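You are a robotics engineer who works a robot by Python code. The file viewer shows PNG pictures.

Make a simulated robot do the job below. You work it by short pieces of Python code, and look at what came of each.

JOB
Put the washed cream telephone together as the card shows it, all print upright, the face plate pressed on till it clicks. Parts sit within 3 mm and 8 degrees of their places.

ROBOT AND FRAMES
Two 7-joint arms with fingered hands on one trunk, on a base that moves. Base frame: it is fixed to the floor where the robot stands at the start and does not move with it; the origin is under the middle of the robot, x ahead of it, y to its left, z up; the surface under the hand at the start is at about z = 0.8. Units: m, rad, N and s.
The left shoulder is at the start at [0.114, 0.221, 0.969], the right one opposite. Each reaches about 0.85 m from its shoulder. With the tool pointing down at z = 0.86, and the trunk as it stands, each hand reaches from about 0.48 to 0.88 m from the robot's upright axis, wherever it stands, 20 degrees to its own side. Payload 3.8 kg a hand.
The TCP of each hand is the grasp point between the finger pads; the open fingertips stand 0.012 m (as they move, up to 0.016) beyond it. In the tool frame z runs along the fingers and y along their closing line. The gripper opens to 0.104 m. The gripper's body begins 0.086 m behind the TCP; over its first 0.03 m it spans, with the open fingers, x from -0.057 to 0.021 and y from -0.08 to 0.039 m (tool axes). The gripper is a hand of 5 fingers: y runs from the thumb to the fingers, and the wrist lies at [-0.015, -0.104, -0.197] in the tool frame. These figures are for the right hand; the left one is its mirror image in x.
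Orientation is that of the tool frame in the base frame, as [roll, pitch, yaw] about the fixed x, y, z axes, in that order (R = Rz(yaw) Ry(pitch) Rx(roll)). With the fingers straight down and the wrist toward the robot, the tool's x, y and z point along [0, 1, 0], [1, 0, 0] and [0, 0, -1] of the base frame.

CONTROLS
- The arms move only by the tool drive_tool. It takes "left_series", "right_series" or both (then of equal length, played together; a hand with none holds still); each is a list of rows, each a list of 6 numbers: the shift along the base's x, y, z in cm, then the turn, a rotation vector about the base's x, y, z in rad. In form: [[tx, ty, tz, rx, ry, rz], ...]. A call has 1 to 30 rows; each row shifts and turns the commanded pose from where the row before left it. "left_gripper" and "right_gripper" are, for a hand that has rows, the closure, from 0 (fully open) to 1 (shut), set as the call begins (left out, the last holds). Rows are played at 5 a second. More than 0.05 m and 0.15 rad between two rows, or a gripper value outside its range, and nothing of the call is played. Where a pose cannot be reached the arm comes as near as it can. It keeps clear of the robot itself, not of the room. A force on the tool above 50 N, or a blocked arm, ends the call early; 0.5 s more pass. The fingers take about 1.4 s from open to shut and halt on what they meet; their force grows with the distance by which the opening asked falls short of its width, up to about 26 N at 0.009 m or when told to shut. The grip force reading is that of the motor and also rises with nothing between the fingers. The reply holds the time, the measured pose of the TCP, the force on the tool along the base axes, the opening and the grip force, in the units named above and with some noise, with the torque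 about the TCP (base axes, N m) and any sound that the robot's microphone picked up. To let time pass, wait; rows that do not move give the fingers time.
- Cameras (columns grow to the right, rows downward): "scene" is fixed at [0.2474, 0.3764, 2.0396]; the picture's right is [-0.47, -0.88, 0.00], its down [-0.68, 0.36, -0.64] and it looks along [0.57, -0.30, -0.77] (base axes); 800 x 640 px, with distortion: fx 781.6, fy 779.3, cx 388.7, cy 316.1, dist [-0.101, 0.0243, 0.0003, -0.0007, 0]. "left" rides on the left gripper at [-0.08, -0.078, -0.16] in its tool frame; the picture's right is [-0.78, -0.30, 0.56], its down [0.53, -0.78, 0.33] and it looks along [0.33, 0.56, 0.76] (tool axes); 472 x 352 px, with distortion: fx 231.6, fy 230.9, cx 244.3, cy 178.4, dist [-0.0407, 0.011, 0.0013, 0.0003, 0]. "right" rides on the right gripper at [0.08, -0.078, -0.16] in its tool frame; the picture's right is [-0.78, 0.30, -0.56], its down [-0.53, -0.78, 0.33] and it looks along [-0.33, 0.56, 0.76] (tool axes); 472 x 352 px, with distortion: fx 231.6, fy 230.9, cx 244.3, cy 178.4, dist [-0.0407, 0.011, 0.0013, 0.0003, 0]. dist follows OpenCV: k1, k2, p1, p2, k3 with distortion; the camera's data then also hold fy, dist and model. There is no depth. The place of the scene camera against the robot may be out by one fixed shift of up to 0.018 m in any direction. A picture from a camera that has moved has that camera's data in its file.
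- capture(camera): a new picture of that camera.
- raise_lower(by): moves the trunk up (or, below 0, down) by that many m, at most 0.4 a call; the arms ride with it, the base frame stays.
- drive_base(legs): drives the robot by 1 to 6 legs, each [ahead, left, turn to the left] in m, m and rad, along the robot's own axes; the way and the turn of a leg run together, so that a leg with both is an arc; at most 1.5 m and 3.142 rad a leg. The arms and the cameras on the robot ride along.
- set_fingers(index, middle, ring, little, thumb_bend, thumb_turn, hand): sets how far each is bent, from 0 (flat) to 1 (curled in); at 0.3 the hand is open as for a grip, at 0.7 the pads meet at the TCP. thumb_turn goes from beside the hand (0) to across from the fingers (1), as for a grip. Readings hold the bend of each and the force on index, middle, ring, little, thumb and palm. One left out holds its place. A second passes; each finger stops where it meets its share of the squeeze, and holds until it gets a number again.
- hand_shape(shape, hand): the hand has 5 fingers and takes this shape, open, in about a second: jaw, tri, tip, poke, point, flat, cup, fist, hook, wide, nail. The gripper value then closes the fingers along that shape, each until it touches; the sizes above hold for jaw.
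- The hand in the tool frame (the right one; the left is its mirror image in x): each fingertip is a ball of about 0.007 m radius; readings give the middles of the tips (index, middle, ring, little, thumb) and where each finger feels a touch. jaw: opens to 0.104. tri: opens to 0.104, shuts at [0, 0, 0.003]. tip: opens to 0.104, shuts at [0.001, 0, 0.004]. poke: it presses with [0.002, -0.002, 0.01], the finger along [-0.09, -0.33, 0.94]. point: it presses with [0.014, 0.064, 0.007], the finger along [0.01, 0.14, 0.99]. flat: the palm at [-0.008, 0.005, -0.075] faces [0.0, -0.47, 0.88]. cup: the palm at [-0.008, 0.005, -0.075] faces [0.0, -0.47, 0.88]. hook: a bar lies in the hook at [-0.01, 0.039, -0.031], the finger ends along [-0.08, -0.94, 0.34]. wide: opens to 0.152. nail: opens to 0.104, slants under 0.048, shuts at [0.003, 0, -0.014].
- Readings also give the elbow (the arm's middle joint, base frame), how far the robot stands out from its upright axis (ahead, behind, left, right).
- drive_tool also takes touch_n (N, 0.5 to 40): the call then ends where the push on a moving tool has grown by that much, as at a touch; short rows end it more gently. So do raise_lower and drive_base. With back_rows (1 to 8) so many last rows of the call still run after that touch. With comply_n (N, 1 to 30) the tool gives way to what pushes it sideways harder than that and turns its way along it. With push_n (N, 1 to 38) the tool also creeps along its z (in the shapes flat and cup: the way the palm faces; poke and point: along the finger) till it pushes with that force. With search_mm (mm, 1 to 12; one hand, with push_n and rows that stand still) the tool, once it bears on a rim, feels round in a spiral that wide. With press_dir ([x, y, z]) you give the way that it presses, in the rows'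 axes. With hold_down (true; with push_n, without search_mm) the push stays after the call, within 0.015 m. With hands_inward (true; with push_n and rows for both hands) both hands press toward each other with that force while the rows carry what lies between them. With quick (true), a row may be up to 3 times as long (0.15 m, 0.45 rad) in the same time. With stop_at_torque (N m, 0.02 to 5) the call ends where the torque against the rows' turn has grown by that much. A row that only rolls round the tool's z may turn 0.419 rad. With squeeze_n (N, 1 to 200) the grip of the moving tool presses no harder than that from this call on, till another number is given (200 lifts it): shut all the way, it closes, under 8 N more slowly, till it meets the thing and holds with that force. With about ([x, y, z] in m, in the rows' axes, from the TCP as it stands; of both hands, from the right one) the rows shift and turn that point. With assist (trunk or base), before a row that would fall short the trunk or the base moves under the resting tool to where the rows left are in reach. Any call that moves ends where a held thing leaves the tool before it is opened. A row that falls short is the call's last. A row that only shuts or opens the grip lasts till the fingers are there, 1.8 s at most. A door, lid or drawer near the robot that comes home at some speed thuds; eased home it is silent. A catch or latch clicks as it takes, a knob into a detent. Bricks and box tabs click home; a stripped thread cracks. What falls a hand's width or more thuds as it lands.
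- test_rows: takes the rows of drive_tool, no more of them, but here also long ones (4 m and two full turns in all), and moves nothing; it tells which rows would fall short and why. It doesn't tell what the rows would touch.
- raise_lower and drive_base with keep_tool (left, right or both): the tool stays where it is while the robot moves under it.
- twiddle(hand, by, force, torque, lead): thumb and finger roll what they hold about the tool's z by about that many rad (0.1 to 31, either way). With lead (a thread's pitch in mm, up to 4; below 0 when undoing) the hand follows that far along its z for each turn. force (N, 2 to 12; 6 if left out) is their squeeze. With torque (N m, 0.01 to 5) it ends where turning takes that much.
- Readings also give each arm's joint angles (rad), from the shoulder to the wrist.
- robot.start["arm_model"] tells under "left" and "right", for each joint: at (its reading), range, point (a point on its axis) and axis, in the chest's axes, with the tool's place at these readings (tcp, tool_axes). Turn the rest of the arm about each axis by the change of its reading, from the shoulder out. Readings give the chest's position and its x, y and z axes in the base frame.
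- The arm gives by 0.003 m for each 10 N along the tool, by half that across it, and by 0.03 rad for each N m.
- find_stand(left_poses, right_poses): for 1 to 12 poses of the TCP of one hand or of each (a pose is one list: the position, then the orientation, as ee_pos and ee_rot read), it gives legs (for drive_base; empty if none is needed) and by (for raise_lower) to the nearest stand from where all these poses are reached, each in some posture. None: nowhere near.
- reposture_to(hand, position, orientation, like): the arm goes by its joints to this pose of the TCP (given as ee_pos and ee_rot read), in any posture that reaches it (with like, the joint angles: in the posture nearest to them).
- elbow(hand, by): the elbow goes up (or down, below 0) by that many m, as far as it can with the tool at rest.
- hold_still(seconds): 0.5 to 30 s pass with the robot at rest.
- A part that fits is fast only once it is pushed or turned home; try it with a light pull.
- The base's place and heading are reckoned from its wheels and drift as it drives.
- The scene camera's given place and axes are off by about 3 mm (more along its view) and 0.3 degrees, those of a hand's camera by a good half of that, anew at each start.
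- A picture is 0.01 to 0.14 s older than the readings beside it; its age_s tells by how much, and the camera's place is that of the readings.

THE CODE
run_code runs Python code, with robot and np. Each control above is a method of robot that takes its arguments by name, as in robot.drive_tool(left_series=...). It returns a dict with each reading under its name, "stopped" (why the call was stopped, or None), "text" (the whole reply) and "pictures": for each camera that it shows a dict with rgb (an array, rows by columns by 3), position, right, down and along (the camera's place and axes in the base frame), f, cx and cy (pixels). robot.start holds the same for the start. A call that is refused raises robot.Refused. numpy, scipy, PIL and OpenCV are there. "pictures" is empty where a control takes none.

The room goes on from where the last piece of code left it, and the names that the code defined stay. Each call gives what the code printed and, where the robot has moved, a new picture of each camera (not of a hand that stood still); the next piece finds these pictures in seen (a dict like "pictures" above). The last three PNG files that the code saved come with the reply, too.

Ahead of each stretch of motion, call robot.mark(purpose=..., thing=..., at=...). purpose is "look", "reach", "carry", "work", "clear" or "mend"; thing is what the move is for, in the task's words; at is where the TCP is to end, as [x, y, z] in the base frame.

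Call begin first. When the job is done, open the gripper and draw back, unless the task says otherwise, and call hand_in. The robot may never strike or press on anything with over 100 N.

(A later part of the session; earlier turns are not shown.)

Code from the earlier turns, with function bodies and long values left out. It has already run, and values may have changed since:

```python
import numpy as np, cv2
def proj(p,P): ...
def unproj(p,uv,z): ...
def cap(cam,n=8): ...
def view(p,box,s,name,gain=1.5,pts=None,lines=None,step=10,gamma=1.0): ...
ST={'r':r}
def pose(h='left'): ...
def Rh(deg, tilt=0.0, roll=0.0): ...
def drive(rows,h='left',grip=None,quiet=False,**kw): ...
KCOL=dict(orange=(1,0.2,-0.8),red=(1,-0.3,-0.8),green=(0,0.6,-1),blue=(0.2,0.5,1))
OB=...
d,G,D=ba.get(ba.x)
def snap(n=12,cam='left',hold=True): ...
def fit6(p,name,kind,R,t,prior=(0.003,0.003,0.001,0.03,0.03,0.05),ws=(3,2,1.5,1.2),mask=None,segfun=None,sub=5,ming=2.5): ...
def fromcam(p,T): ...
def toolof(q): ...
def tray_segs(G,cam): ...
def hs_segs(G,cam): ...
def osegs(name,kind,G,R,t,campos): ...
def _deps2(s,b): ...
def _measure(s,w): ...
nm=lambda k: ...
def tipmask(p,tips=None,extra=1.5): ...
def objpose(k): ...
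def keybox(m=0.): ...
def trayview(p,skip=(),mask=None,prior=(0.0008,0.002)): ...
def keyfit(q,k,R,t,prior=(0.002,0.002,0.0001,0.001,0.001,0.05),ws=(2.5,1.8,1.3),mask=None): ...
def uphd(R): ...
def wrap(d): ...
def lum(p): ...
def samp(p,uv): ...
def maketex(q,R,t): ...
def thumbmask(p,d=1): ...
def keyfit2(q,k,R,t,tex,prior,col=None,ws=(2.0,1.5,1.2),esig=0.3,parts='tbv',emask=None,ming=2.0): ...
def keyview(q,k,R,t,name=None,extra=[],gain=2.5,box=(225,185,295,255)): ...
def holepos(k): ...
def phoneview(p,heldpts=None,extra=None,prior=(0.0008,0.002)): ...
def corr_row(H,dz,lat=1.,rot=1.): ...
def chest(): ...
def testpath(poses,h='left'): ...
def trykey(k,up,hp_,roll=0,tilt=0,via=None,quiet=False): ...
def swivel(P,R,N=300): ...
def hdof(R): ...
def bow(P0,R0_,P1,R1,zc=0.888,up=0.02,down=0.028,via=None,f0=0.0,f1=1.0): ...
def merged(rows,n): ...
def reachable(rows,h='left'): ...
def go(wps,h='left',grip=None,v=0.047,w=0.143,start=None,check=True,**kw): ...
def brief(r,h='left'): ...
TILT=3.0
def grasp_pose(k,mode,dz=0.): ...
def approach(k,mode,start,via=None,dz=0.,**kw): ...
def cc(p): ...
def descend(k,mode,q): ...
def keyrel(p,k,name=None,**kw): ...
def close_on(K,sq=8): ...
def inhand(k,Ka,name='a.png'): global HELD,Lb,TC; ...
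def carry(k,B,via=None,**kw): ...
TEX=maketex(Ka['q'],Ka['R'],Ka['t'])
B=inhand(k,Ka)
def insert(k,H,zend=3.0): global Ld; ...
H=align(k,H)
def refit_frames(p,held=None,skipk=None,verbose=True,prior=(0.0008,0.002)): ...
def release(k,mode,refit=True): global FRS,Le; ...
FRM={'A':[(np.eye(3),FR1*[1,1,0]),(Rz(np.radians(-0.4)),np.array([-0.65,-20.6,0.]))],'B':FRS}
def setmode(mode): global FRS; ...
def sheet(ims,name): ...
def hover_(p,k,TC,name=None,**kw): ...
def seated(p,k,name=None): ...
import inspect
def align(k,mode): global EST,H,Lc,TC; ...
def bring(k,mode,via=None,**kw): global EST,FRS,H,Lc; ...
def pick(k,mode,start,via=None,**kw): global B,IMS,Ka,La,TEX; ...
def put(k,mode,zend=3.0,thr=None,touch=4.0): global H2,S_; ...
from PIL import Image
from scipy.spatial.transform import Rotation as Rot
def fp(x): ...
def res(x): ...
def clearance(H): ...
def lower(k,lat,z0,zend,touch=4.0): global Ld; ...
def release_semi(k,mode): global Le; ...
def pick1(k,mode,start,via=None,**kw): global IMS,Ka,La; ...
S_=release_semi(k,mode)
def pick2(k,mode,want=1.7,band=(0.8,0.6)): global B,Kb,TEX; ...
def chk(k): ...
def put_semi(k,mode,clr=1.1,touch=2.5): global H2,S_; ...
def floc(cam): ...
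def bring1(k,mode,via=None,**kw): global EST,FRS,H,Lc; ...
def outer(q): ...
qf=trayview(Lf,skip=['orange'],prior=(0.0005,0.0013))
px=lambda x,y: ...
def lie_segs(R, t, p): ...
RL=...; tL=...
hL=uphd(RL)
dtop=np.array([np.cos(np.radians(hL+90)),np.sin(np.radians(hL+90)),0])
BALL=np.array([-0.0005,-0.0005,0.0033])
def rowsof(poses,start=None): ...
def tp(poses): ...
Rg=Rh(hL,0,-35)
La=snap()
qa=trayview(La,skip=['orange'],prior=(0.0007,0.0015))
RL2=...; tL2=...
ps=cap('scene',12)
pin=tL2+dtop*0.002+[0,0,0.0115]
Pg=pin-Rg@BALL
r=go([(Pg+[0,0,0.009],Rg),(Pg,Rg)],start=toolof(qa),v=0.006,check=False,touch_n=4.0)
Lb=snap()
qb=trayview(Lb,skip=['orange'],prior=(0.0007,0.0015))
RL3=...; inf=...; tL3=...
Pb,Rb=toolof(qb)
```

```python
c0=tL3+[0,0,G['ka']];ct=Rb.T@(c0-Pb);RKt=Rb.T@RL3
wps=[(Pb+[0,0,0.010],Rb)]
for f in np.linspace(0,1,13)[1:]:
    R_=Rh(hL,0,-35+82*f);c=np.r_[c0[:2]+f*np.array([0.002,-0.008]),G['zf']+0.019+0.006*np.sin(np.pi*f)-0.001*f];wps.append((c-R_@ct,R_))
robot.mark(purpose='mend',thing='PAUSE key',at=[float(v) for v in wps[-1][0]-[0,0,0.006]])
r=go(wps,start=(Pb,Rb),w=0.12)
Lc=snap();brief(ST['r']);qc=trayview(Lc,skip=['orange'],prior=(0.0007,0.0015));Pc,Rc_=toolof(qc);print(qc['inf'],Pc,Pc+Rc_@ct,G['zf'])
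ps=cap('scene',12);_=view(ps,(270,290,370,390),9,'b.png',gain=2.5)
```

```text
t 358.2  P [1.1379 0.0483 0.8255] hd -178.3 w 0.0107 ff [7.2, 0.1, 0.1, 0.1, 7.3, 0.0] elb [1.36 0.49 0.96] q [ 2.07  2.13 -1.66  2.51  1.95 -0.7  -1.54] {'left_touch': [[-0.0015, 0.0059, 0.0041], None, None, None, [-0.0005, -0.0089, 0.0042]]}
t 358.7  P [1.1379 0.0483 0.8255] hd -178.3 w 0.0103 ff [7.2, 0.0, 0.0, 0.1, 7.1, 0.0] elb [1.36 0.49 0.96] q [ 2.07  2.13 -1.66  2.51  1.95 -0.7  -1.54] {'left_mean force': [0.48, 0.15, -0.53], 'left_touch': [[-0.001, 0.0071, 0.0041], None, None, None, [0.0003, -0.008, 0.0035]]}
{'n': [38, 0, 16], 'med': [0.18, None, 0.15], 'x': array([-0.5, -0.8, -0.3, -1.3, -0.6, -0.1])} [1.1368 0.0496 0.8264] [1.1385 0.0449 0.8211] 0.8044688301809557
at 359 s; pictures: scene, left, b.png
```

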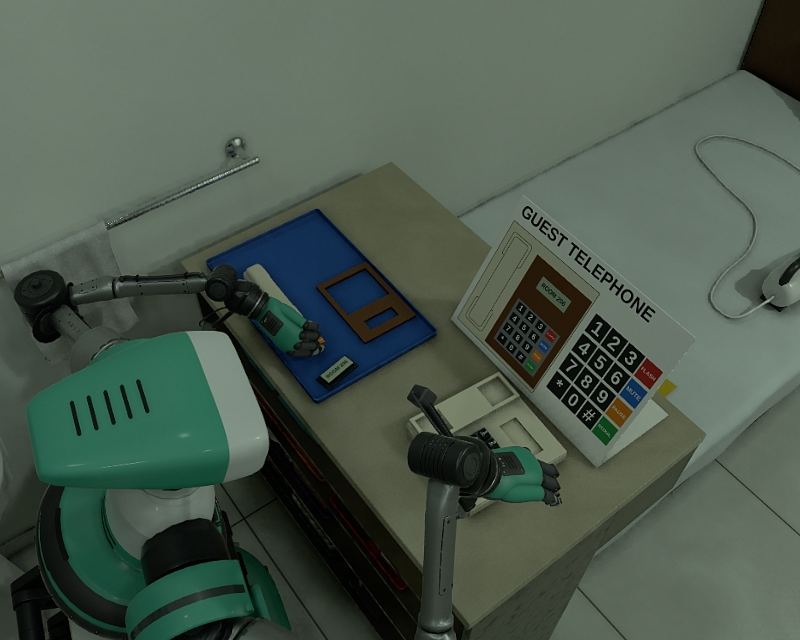

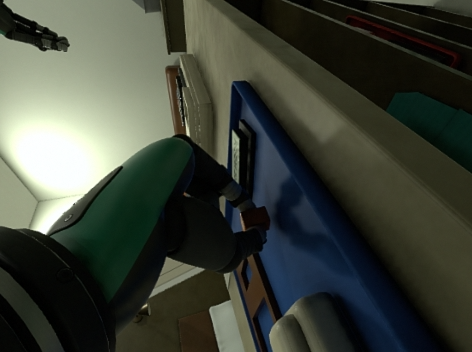

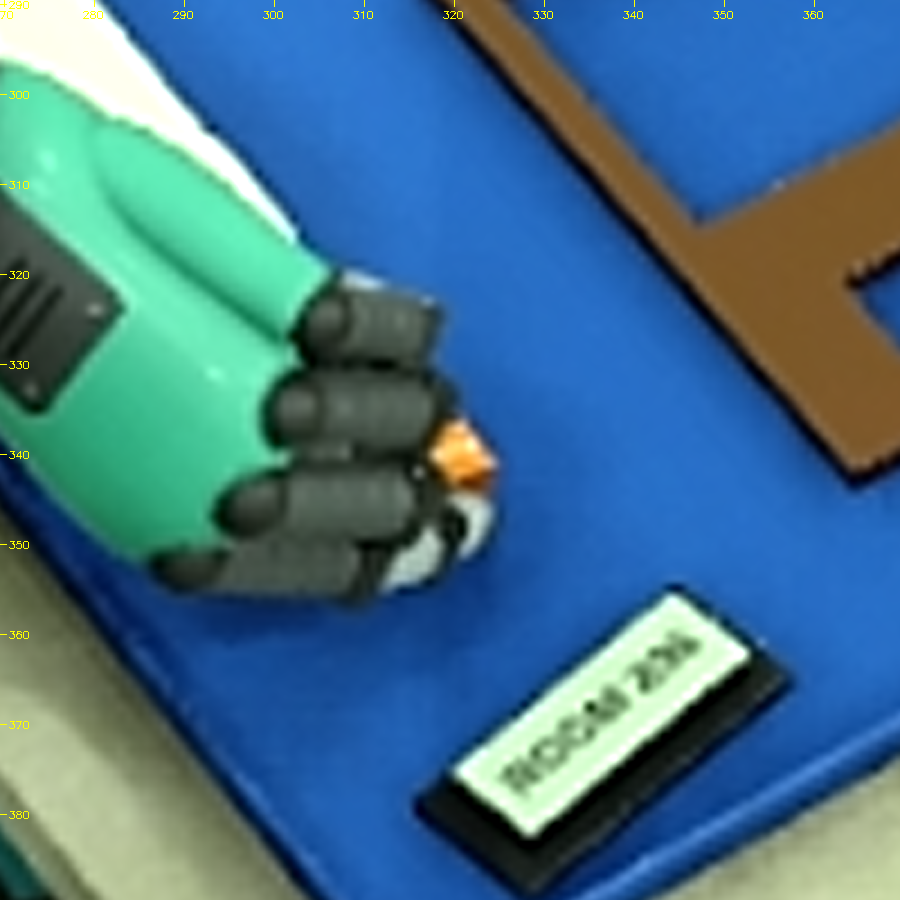

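```python
r=drive([[0,0,-0.1,0,0,0]]*3+[[0,0,-0.07,0,0,0]]*4,touch_n=1.5)
Ld=snap();brief(ST['r']);qd=trayview(Ld,skip=['orange'],prior=(0.0007,0.0015));Pd,Rd=toolof(qd);cd=Pd+Rd@ct;print(cd,(cd[2]-G['zf'])*1000)
if cd[2]-G['zf']<0.0135:
    drive([[0]*6],grip=0.74)
    Le=snap();_=view(Le,(220,180,310,270),11,'a.png',gain=4.0)
```

```text
t 360.8 STOP stopped in row 7 (left hand): the force on the tool changed by as much as was asked; the c P [1.1358 0.0499 0.8199] hd -178.3 w 0.0104 ff [7.6, 0.0, 0.0, 0.0, 7.6, 0.0] elb [1.36 0.49 0.95] q [ 2.06  2.12 -1.67  2.51  1.94 -0.68 -1.55] {'left_touch': [[-0.0006, 0.0068, 0.0041], None, None, None, [0.0, -0.0084, 0.003]]}
t 361.3  P [1.1357 0.05   0.8198] hd -178.3 w 0.0104 ff [7.6, 0.0, 0.0, 0.0, 7.6, 0.0] elb [1.36 0.49 0.95] q [ 2.06  2.12 -1.67  2.51  1.94 -0.68 -1.55] {'left_mean force': [-0.35, 0.07, 1.25], 'left_touch': [[-0.0016, 0.0071, 0.0042], None, None, None, [-0.0003, -0.0088, 0.0028]]}
[1.1373 0.0457 0.8157] 11.244781381525847
t 363.0  P [1.1358 0.0497 0.8194] hd -178.3 w 0.0282 ff [0.0, 0.1, 0.0, 0.0, 0.0, 0.1] elb [1.36 0.49 0.95] q [ 2.06  2.12 -1.67  2.51  1.94 -0.68 -1.55] {'left_mean force': [-0.14, 0.09, 0.57]}
at 364 s; pictures: scene, left, a.png
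```

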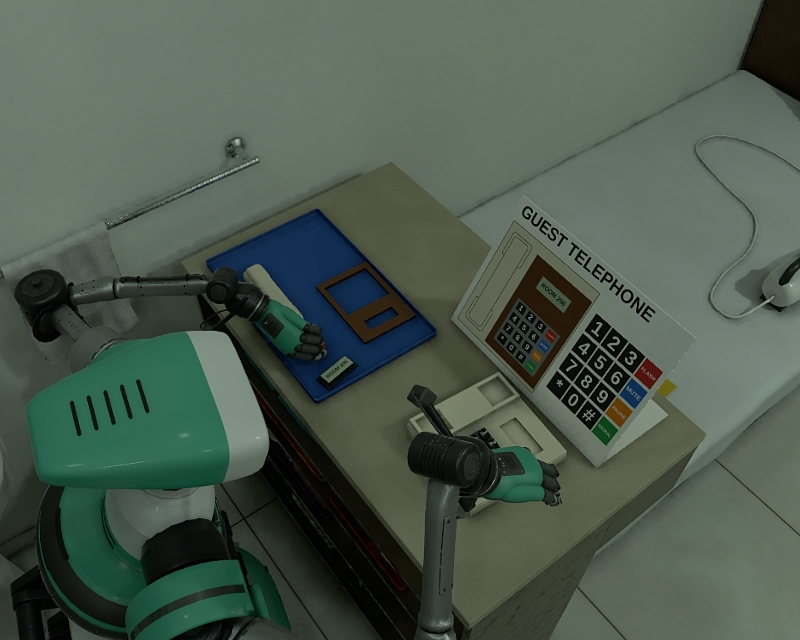

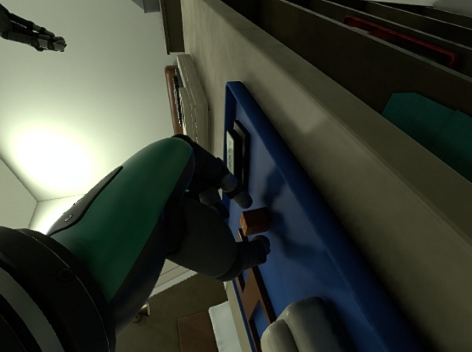

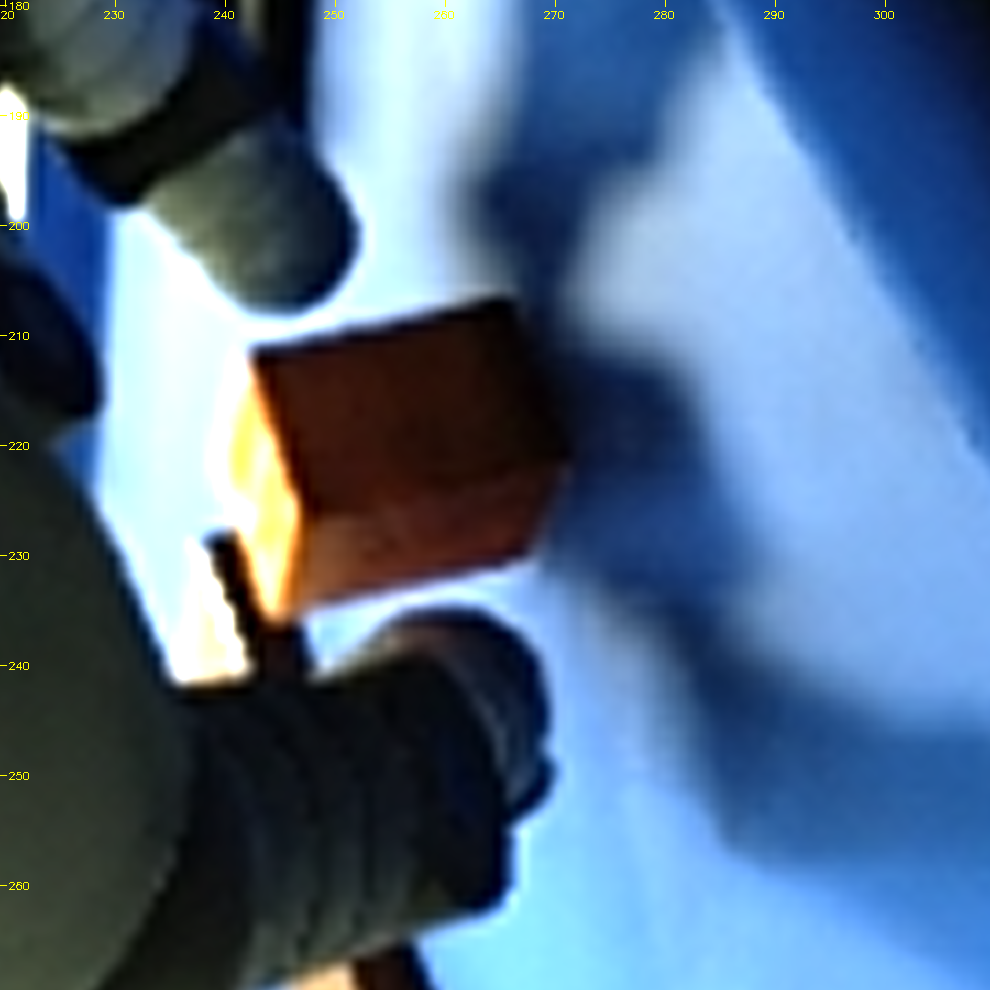

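```python
OB['orange'][1:]=[cd[0],cd[1]+0.001,hL+360];k,mode='orange','A'
Pg,Rg=grasp_pose(k,mode,0.017);robot.mark(purpose='reach',thing=nm(k),at=[float(v) for v in grasp_pose(k,mode)[0]])
wps=[(Pd+[0,0,0.008],Rd)]+[(Pd+[0,0,0.008]+(Pg-Pd-[0,0,0.008])*np.array([f,f,np.sqrt(f)]),Rh(hL,TILT*f,47*(1-f))) for f in np.linspace(0,1,9)[1:]]
go(wps,start=(Pd,Rd))
La=snap();Ka=keyrel(La,k,prior=(0.002,0.002,0.0001,0.001,0.001,0.1));IMS=[Ka['im']];sheet(IMS,'a.png')
```

```text
t 365.8  P [1.1401 0.0452 0.8424] hd -178.4 w 0.0285 ff [0.1, 0.1, 0.0, 0.0, 0.0, 0.0] elb [1.38 0.34 0.97] q [ 1.98  1.58 -1.42  1.96  2.26 -1.4  -1.08] 
orange cam {'n': [38, 0, 9], 'med': [0.12, None, 0.79], 'x': array([-0.7, -0.8, -0.1, -1.3,  0.9,  0.1])} tool [1.139  0.0463 0.8439] key [1.1372 0.0461] -177.1 n 21 0.06 | grip point in tool [ 0.03  0.64 19.62] dyaw 1.3
at 366 s; pictures: scene, left, a.png
```

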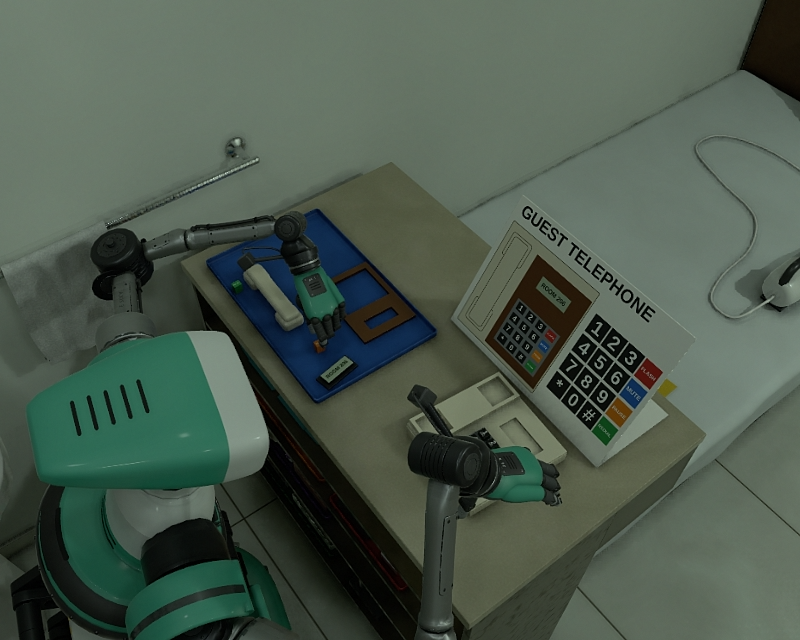

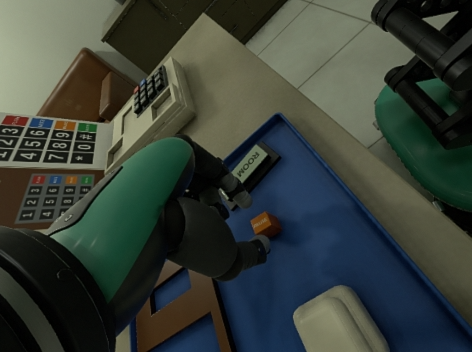

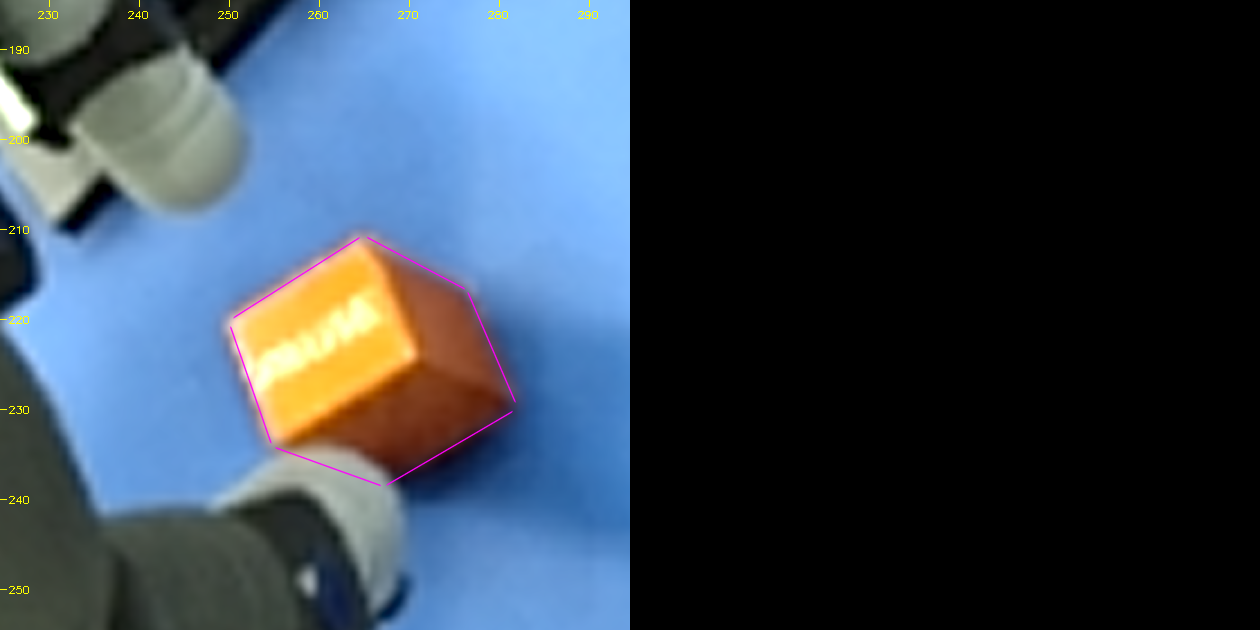

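```python
p=cap('left',40);q=dict(Ka['q']);q['rgb']=p['rgb']
def keytop(q,R,t,s=30):
    xs=np.arange(-9.5,9.5,1/s);ys=np.arange(8,-8,-1/s);X,Y=np.meshgrid(xs,ys);P=np.c_[X.ravel()/1000,Y.ravel()/1000,np.full(X.size,G['kh'])]@R.T+t
    uv=proj(q,P).reshape(X.shape+(2,)).astype(np.float32);return cv2.remap(q['rgb'].astype(np.float32),uv[...,0],uv[...,1],cv2.INTER_LANCZOS4)
T=keytop(q,Ka['R'],Ka['t']);g=T[...,1]+T[...,2];g=g+1.5*(g-cv2.GaussianBlur(g,(0,0),25));c=g[120:360,60:510]
g=np.clip((g-np.percentile(c,10))/(c.max()-np.percentile(c,10)),0,1)
from PIL import ImageDraw,ImageFont
import glob
fs=glob.glob('/usr/share/fonts/**/*.ttf',recursive=True);print(fs[:10])
Image.fromarray((np.hstack([g,g[::-1,::-1]])*255).astype(np.uint8)).save('a.png')
print(type(TEX),[getattr(v,'shape',None) for v in (TEX.values() if isinstance(TEX,dict) else TEX)]);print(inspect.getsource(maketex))
```

```text
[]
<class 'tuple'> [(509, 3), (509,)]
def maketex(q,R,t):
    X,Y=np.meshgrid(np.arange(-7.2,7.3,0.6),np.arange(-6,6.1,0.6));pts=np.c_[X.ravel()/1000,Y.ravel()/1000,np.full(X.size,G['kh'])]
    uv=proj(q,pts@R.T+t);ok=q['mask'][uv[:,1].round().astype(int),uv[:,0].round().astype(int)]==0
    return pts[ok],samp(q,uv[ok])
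at 366 s; pictures: a.png
```

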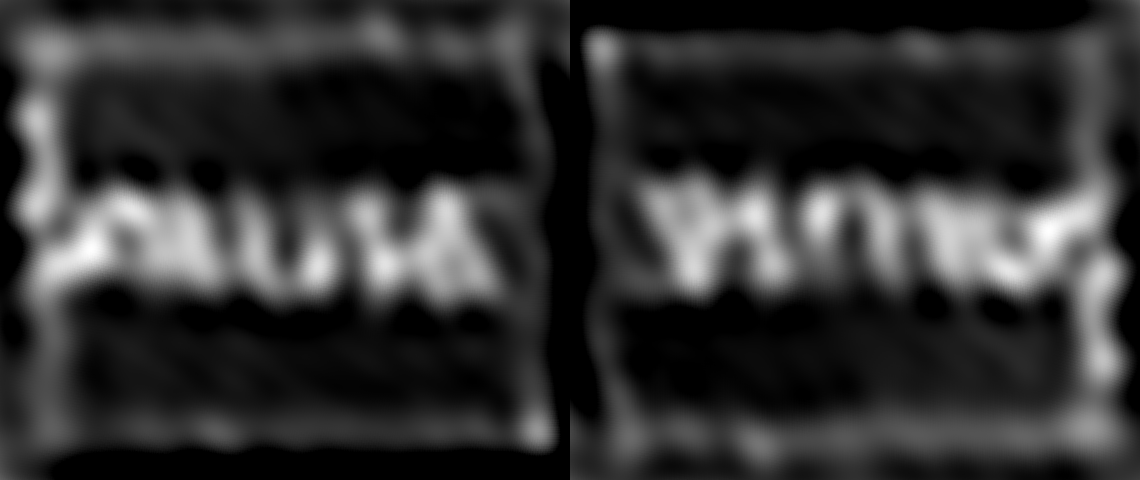

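```python
OB['orange'][3]=uphd(Ka['R'])
pick2(k,mode,want=0.8,band=(1.0,0.6))
if B['top']>1.7: sheet(IMS,'a.png');raise RuntimeError('high')
bring1(k,mode);outer(H['q']);sheet(IMS+[H['im']],'a.png')
```

```text
top before closing: reading 2.55 key fit 0.94 cam 1.67 0.945
t 369.4  P [1.1381 0.0463 0.8265] hd -177.1 w 0.0144 ff [6.7, 0.1, 0.0, 0.1, 6.8, 0.1] elb [1.37 0.34 0.97] q [ 1.96  1.59 -1.44  1.98  2.23 -1.35 -1.07] {'left_mean force': [0.19, -0.27, 0.08], 'left_touch': [[-0.0007, 0.0069, 0.0031], None, None, None, [0.0, -0.0087, 0.0027]]}
held {'n': 15, 'med': 0.08, 'ncc': np.float64(0.937), 'd': array([-0.23, -0.47,  0.03]), 'rot': array([-0.3, -1.1, -0.8])} bottom in tool [ 0.47 -1.73 22.87] top [ 0.86 -0.55  1.02]
t 373.2  P [ 0.7271 -0.0855  0.8622] hd -85.3 w 0.0144 ff [6.8, 0.1, 0.0, 0.0, 6.7, 0.1] elb [1.05 0.11 1.05] q [ 2.21  0.05 -1.64  1.4   1.14 -1.53  1.52] {'left_touch': [[-0.0018, 0.0069, 0.0033], None, None, None, [0.0001, -0.0077, 0.0034]]}
hover: cam [17, 26, 12] [0.04, 0.08, 0.03] ncc 0.916 moved [-0.1  -0.05 -0.01] [ 0.  -0.2 -0.3] | off hole [-0.32  1.1  13.64] tilt [ 0.1 -0.4 -0.4] (as held [-0.28  1.14 13.65] )
frame 0 edge 1 [ 0.08  0.92  0.26  0.14  0.59  0.54 -0.12]
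frame 1 edge 0 [ 1.12 -0.33 -0.06  0.12 -0.05]
frame 1 edge 1 [ 0.02 -0.19  0.16  0.07  0.06  0.5   0.36  0.62  0.58]
at 374 s; pictures: scene, left, a.png
```

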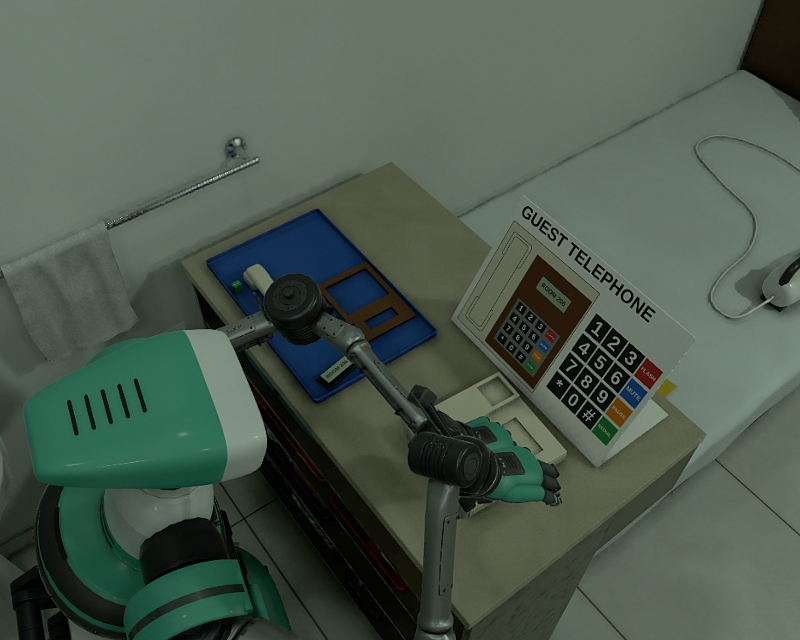

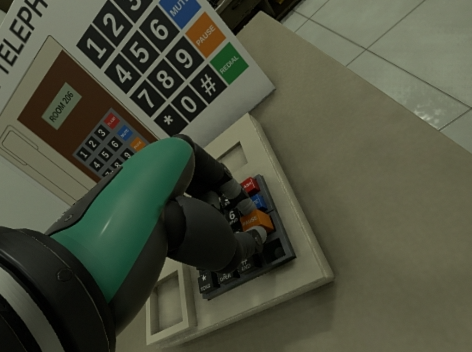

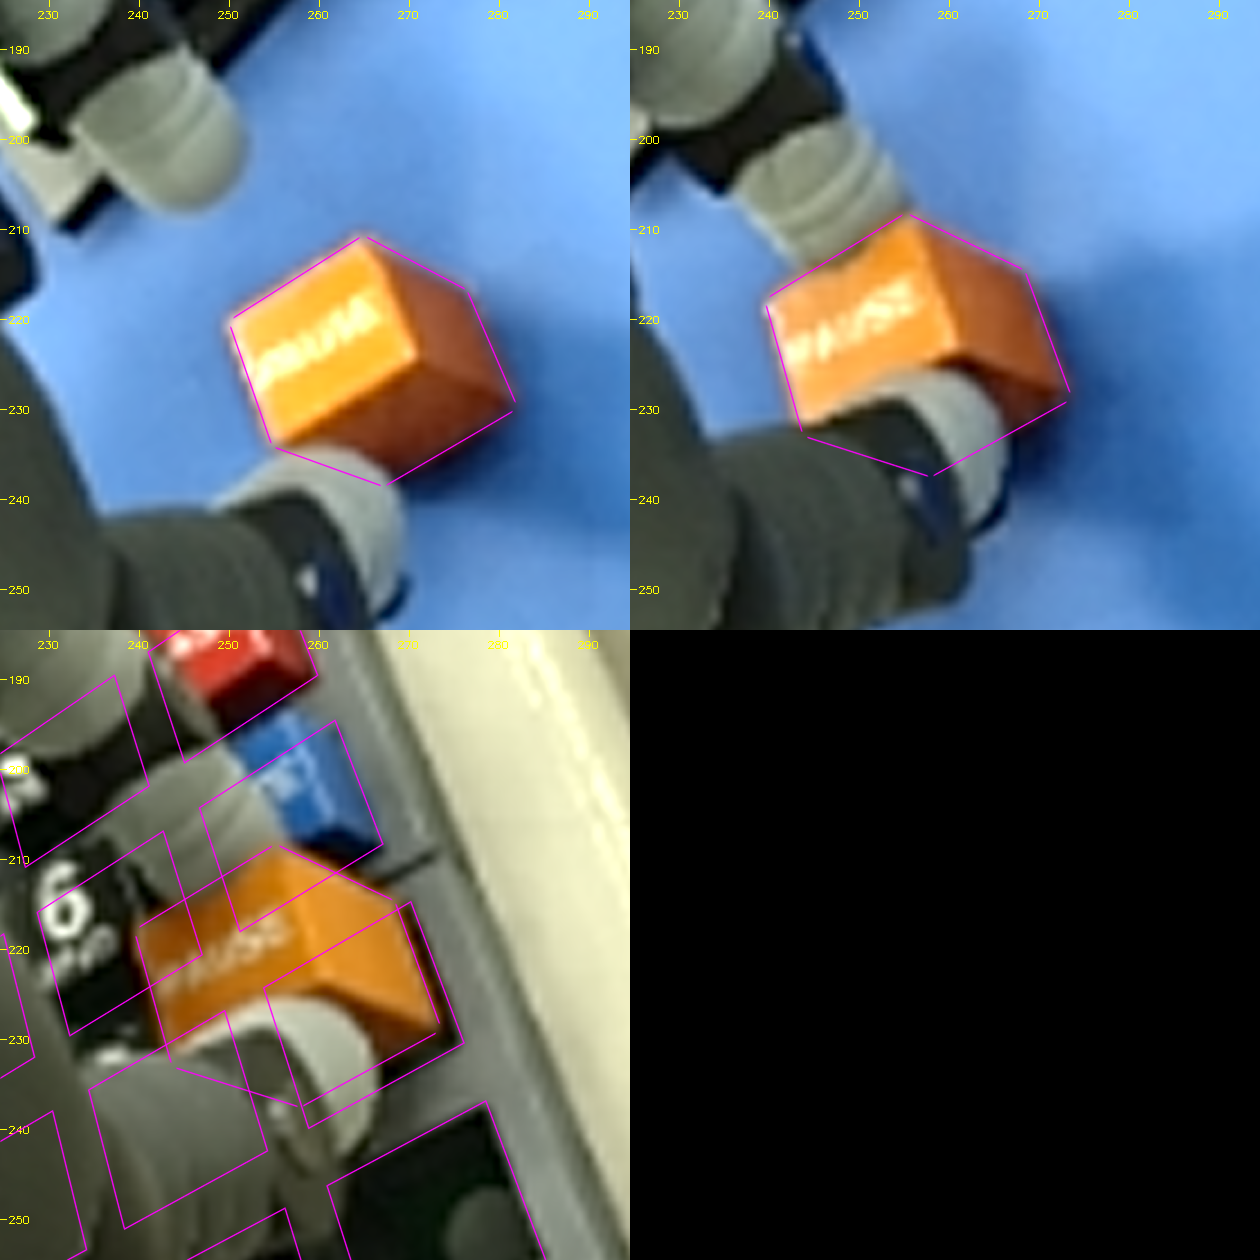

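```python
align(k,mode)
put_semi(k,mode)
```

```text
hover: cam [17, 26, 12] [0.06, 0.1, 0.07] ncc 0.912 moved [-0.01 -0.08 -0.03] [-0.  -0.1 -0. ] | off hole [-0.76  0.59 14.25] tilt [-0.1 -0.3 -0.1] (as held [-0.77  0.68 14.28] )
zend 10.59 contact at 9.49
None
t 376.8  P [ 0.7255 -0.0875  0.8607] hd -85.3 w 0.0144 ff [6.6, 0.0, 0.1, 0.0, 6.6, 0.0] elb [1.05 0.11 1.05] q [ 2.2   0.06 -1.64  1.41  1.14 -1.53  1.52] {'left_mean force': [-0.29, -0.35, -0.33], 'left_touch': [[-0.0013, 0.0071, 0.0035], None, None, None, [-0.0007, -0.0082, 0.003]]}
hover: cam [16, 26, 12] [0.04, 0.09, 0.14] ncc 0.921 moved [-0.16  0.03  0.04] [-0.1 -0.1 -0.2] | off hole [-0.38 -0.39 11.71] tilt [-0.2 -0.3 -0.3] (as held [-0.24 -0.38 11.67] )
index clear by 2.17
t 378.0  P [ 0.7283 -0.0856  0.8616] hd -85.3 w 0.0144 ff [6.9, 0.0, 0.1, 0.1, 6.8, 0.1] elb [1.05 0.1  1.05] q [ 2.2   0.06 -1.64  1.42  1.14 -1.53  1.52] {'left_mean force': [-0.26, 0.34, 0.29], 'left_touch': [[-0.0012, 0.007, 0.0025], None, None, None, [0.0002, -0.0084, 0.0031]]}
hover: cam [16, 25, 11] [0.1, 0.19, 0.05] ncc 0.92 moved [-0.08  0.05 -0.02] [-0.1 -0.1 -0.2] | off hole [-0.95 -0.6  11.8 ] tilt [-0.3 -0.4 -0.5] (as held [-0.89 -0.62 11.82] )
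index clear by 2.29
t 379.4  P [ 0.7278 -0.0851  0.8585] hd -85.3 w 0.0144 ff [6.8, 0.0, 0.0, 0.0, 6.7, 0.0] elb [1.05 0.11 1.05] q [ 2.2   0.06 -1.64  1.41  1.13 -1.53  1.52] {'left_mean force': [0.14, -0.22, -0.49], 'left_touch': [[-0.0009, 0.0067, 0.0034], None, None, None, [0.0001, -0.0081, 0.0034]]}
hover: cam [16, 26, 10] [0.09, 0.16, 0.08] ncc 0.924 moved [ 0.04  0.01 -0.05] [-0.3 -0.3 -0.4] | off hole [0.23 0.14 9.63] tilt [-0.6 -0.6 -0.9] (as held [0.1  0.22 9.69] )
index clear by 0.19
t 381.9  P [ 0.7257 -0.0861  0.8636] hd -85.3 w 0.0221 ff [0.0, 0.0, 0.0, 0.1, 0.0, 0.1] elb [1.05 0.11 1.05] q [ 2.2   0.06 -1.63  1.41  1.14 -1.54  1.51] {'left_mean force': [0.01, -0.64, 0.34]}
frames [([0.11, 23.07, 0.0], np.float64(0.07)), ([0.6, -21.53, 0.0], np.float64(-0.48))] [17, 26, 0, 9]
seat: cam {'n': [17, 26, 9], 'med': [0.07, 0.08, 0.03], 'x': array([-0.3,  0.9, -0.1,  0.4,  0.3, -0.1])} ncc 0.905 off [-0.31 -0.21 -0.19]
at 382 s; pictures: scene, left, a.png
```

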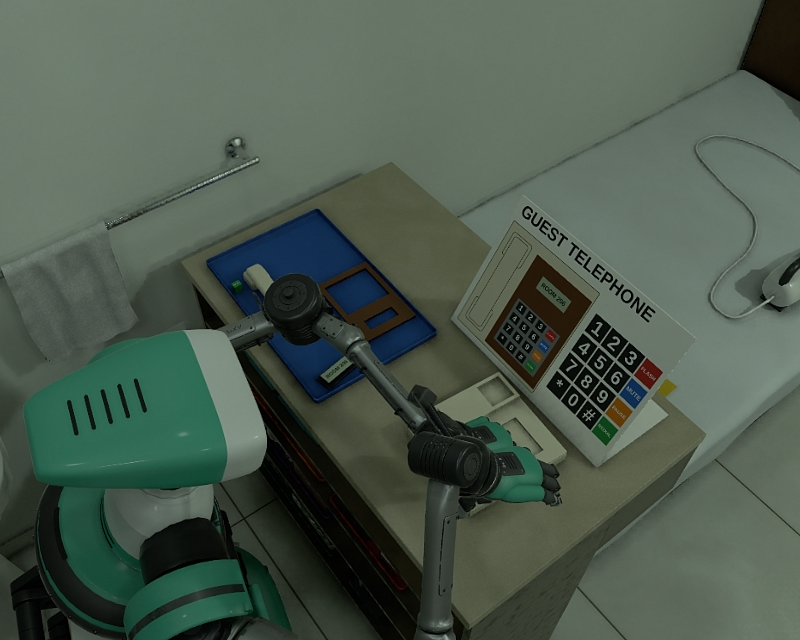

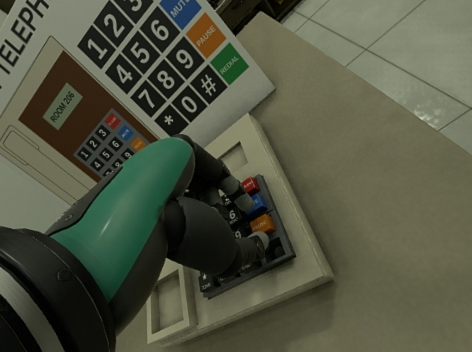

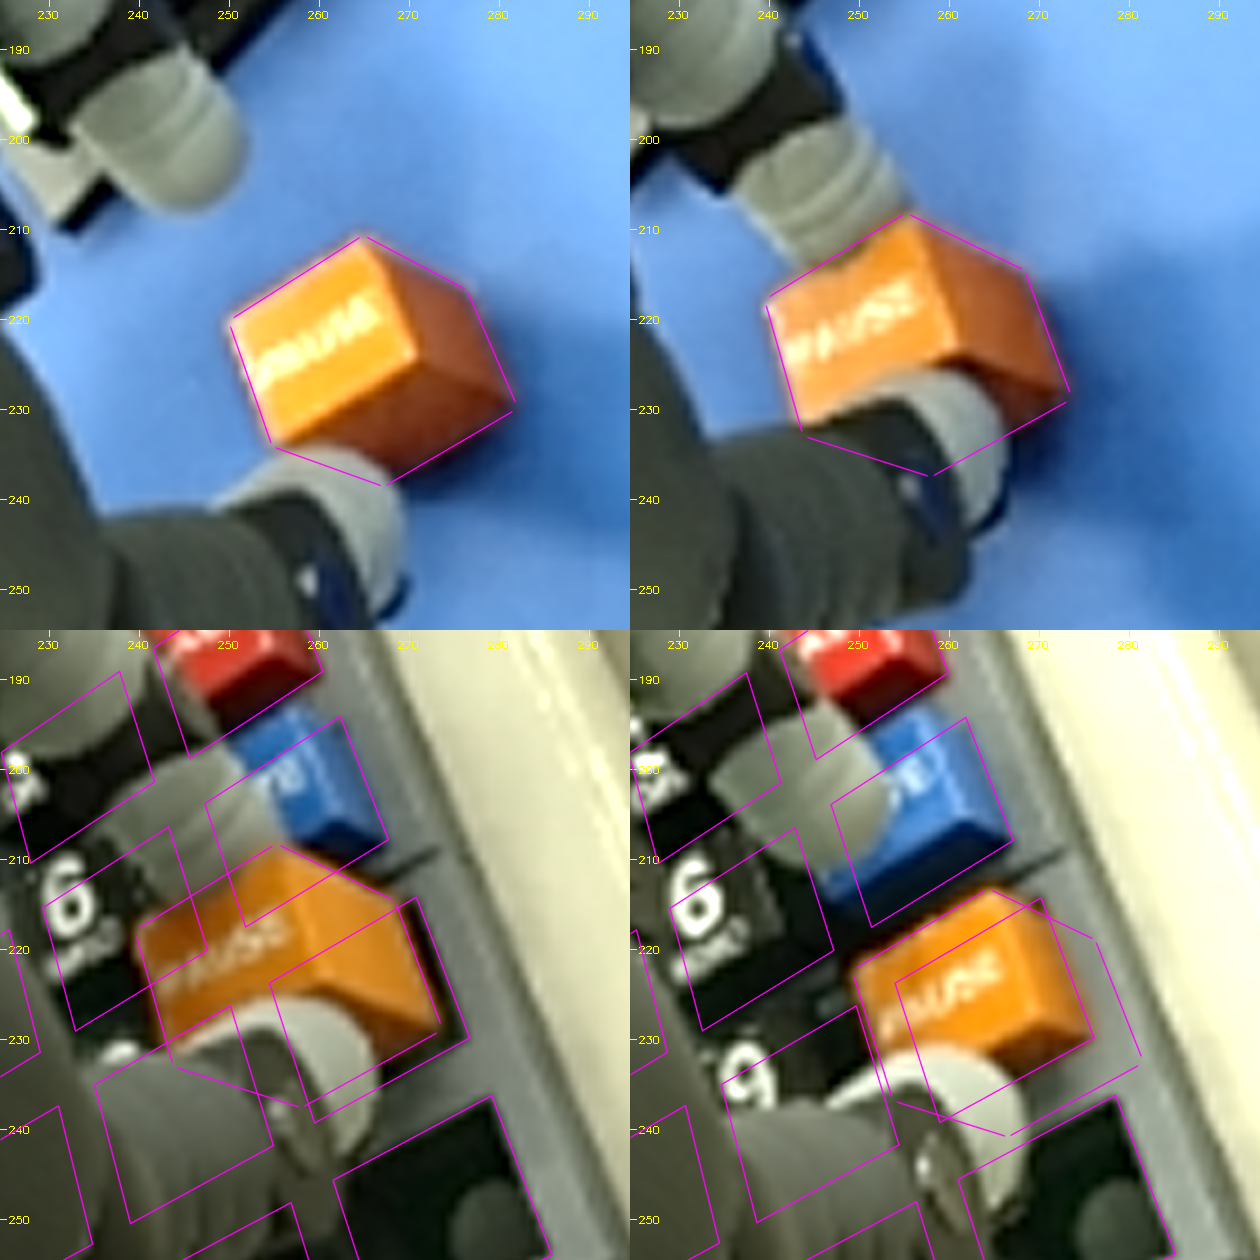

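```python
FRM['A']=refit_frames(Le,skipk='orange');setmode('A');L_or=Le
k,mode='green','A'
pick1(k,mode,toolof(S_['q']),via=(1.38,0.0,-55))
p=cap('left',40);q=dict(Ka['q']);q['rgb']=p['rgb']
T=keytop(q,Ka['R'],Ka['t']);g=T[...,0]+T[...,2];g=g+1.5*(g-cv2.GaussianBlur(g,(0,0),25));c=g[120:360,60:510]
g=np.clip((g-np.percentile(c,10))/(c.max()-np.percentile(c,10)),0,1)
Image.fromarray((np.hstack([g,g[::-1,::-1]])*255).astype(np.uint8)).save('b.png')
```

```text
frames [([0.11, 23.07, 0.0], np.float64(0.07)), ([0.6, -21.53, 0.0], np.float64(-0.48))] [17, 26, 0, 9]
t 387.9  P [1.3589 0.1345 0.8445] hd 12.3 w 0.0245 ff [0.0, 0.0, 0.1, 0.0, 0.0, 0.0] elb [1.36 0.43 1.06] q [ 1.21  2.02 -0.76  2.29  1.32 -1.91  2.17] 
green cam {'n': [0, 0, 34], 'med': [None, None, 0.08], 'x': array([-1.1, -0.2,  0. , -0.4,  1.3,  0.1])} tool [1.3594 0.1363 0.846 ] key [1.3587 0.1367] 13.0 n 18 0.44 | grip point in tool [ 0.43 -1.83 21.54] dyaw 0.7
at 388 s; pictures: scene, left, a.png, b.png
```

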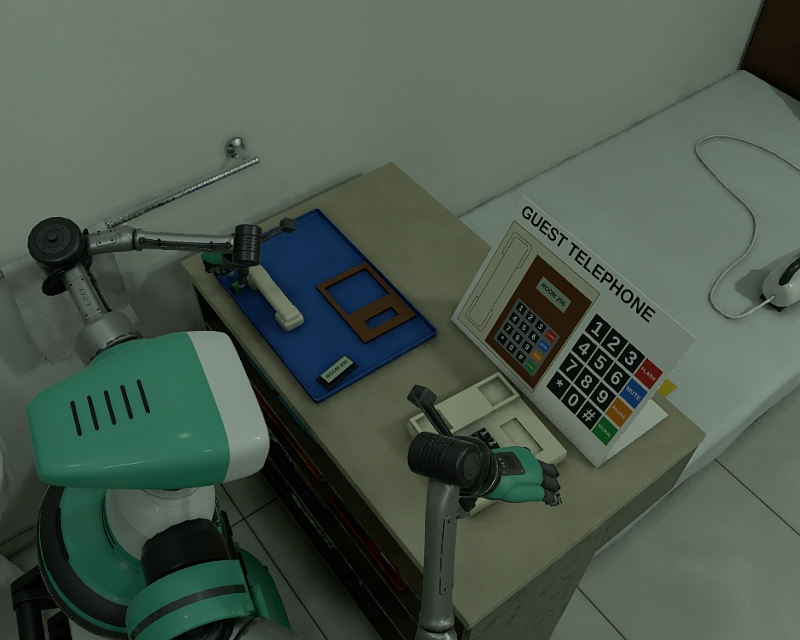

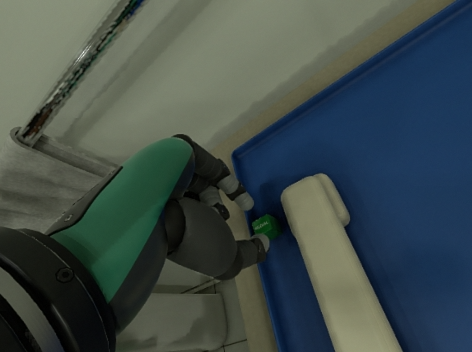

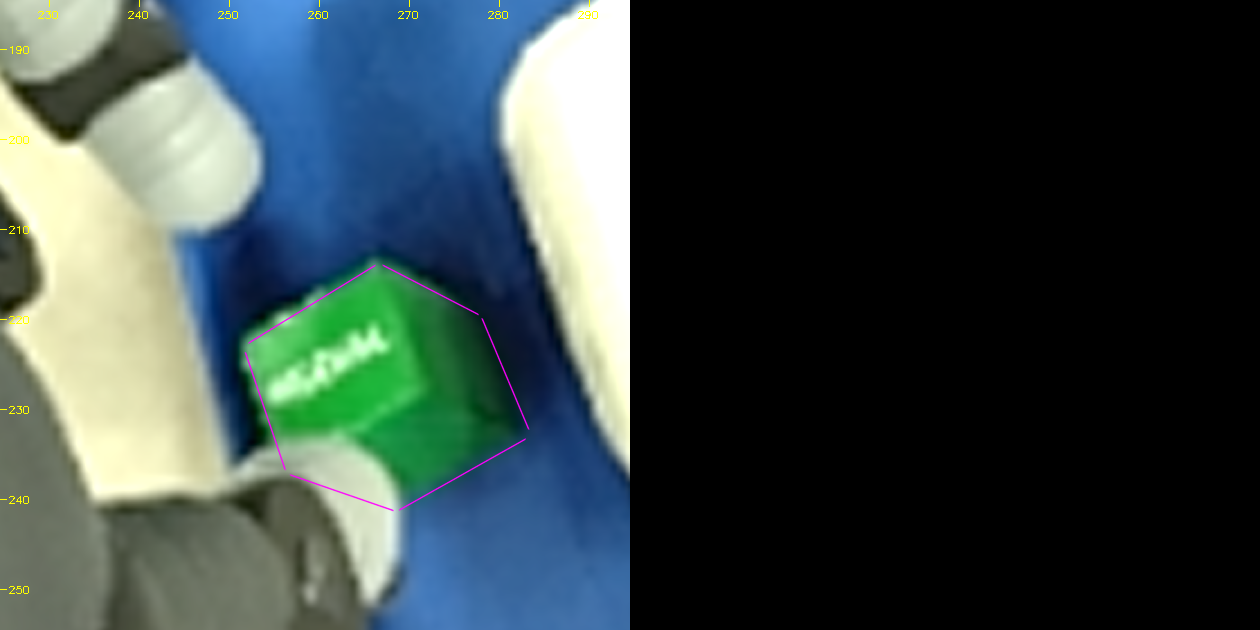

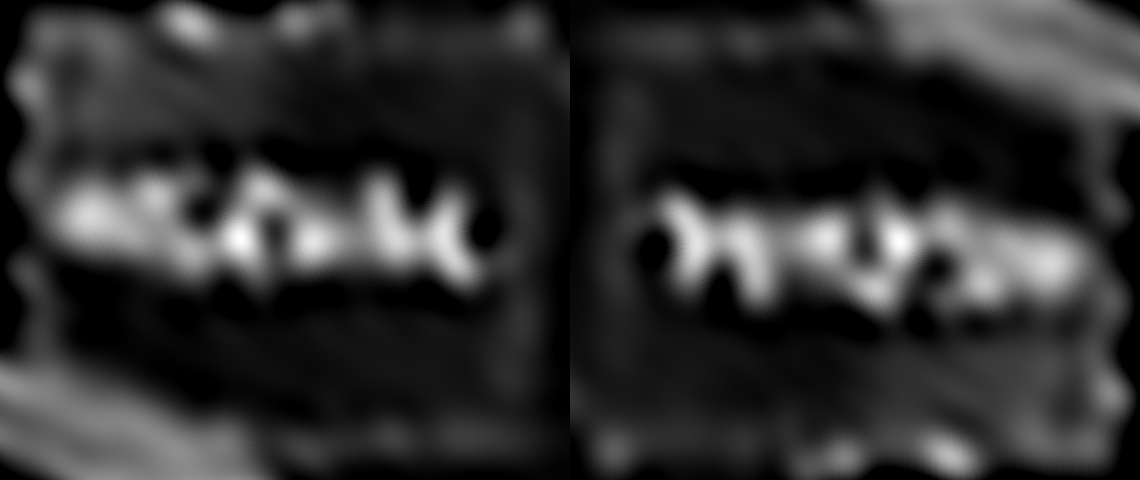

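```python
KCOL['green']=(0,1,-0.52);OB['green'][1:]=[Ka['t'][0],Ka['t'][1],uphd(Ka['R'])]
La['rgb']=p['rgb'];Ka=keyrel(La,k,prior=(0.002,0.002,0.0001,0.001,0.001,0.06));IMS=[Ka['im']];sheet(IMS,'a.png')
def textest(q,R,t,word,chan=(1,0,1)):
    out={}
    f=ImageFont.load_default(size=120);im=Image.new('L',(900,260),0);ImageDraw.Draw(im).text((40,40),word,fill=255,font=f,stroke_width=3,stroke_fill=255);A=np.array(im.crop(im.getbbox()),np.float32)/255
    uv=proj(q,np.array([[-.007,-.003,G['kh']],[.007,-.003,G['kh']],[.007,.003,G['kh']],[-.007,.003,G['kh']]])@R.T+t)
    U,V=np.meshgrid(np.arange(int(uv[:,0].min())-1,int(uv[:,0].max())+2),np.arange(int(uv[:,1].min())-1,int(uv[:,1].max())+2));pts=np.c_[U.ravel(),V.ravel()]
    zt=(R@[0,0,G['kh']]+t)[2];L=(np.array([np.ravel(unproj(q,u,zt)) for u in pts.astype(float)])-t)@R*1000;ok=(np.abs(L[:,0])<7.6)&(np.abs(L[:,1])<3.6)&(q['mask'][pts[:,1],pts[:,0]]==0);L=L[ok];val=q['rgb'][pts[ok,1],pts[ok,0]].astype(float)@np.array(chan)
    for flip in (1,-1):
        best=(-1,)
        for wd in (12.5,13,13.5,14,14.5,15):
            s=A.shape[1]/wd
            for sg in (0.2,0.35):
                Ab=cv2.GaussianBlur(np.pad(A,150),(0,0),sg*s)
                for ht in (2.6,3.0,3.4):
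                    for dx in np.arange(-1.2,1.21,0.15):
                        for dy in np.arange(-0.9,0.91,0.3):
                            m=cv2.remap(Ab,((flip*(L[:,0]-dx))*s+Ab.shape[1]/2).astype(np.float32)[None],((-flip*(L[:,1]-dy))*A.shape[0]/ht+Ab.shape[0]/2).astype(np.float32)[None],cv2.INTER_LINEAR)[0]
                            c=np.corrcoef(m,val)[0,1]
                            if c>best[0]: best=(round(c,3),wd,sg,ht,round(dx,2),round(dy,2))
        out[flip]=best
    return out
print(textest(Ka['q'],Ka['R'],Ka['t'],'REDIAL'))
```

```text
green cam {'n': [0, 0, 34], 'med': [None, None, 0.08], 'x': array([-1.1, -0.2,  0. , -0.4,  1.3,  0.1])} tool [1.3594 0.1363 0.846 ] key [1.3592 0.1374] 12.7 n 20 0.14 | grip point in tool [ 1.03 -1.16 21.57] dyaw 0.4
{1: (np.float64(0.897), 14, 0.35, 2.6, np.float64(0.6), np.float64(-0.3)), -1: (np.float64(0.843), 14.5, 0.35, 3.0, np.float64(-0.75), np.float64(-0.3))}
at 388 s; pictures: a.png
```

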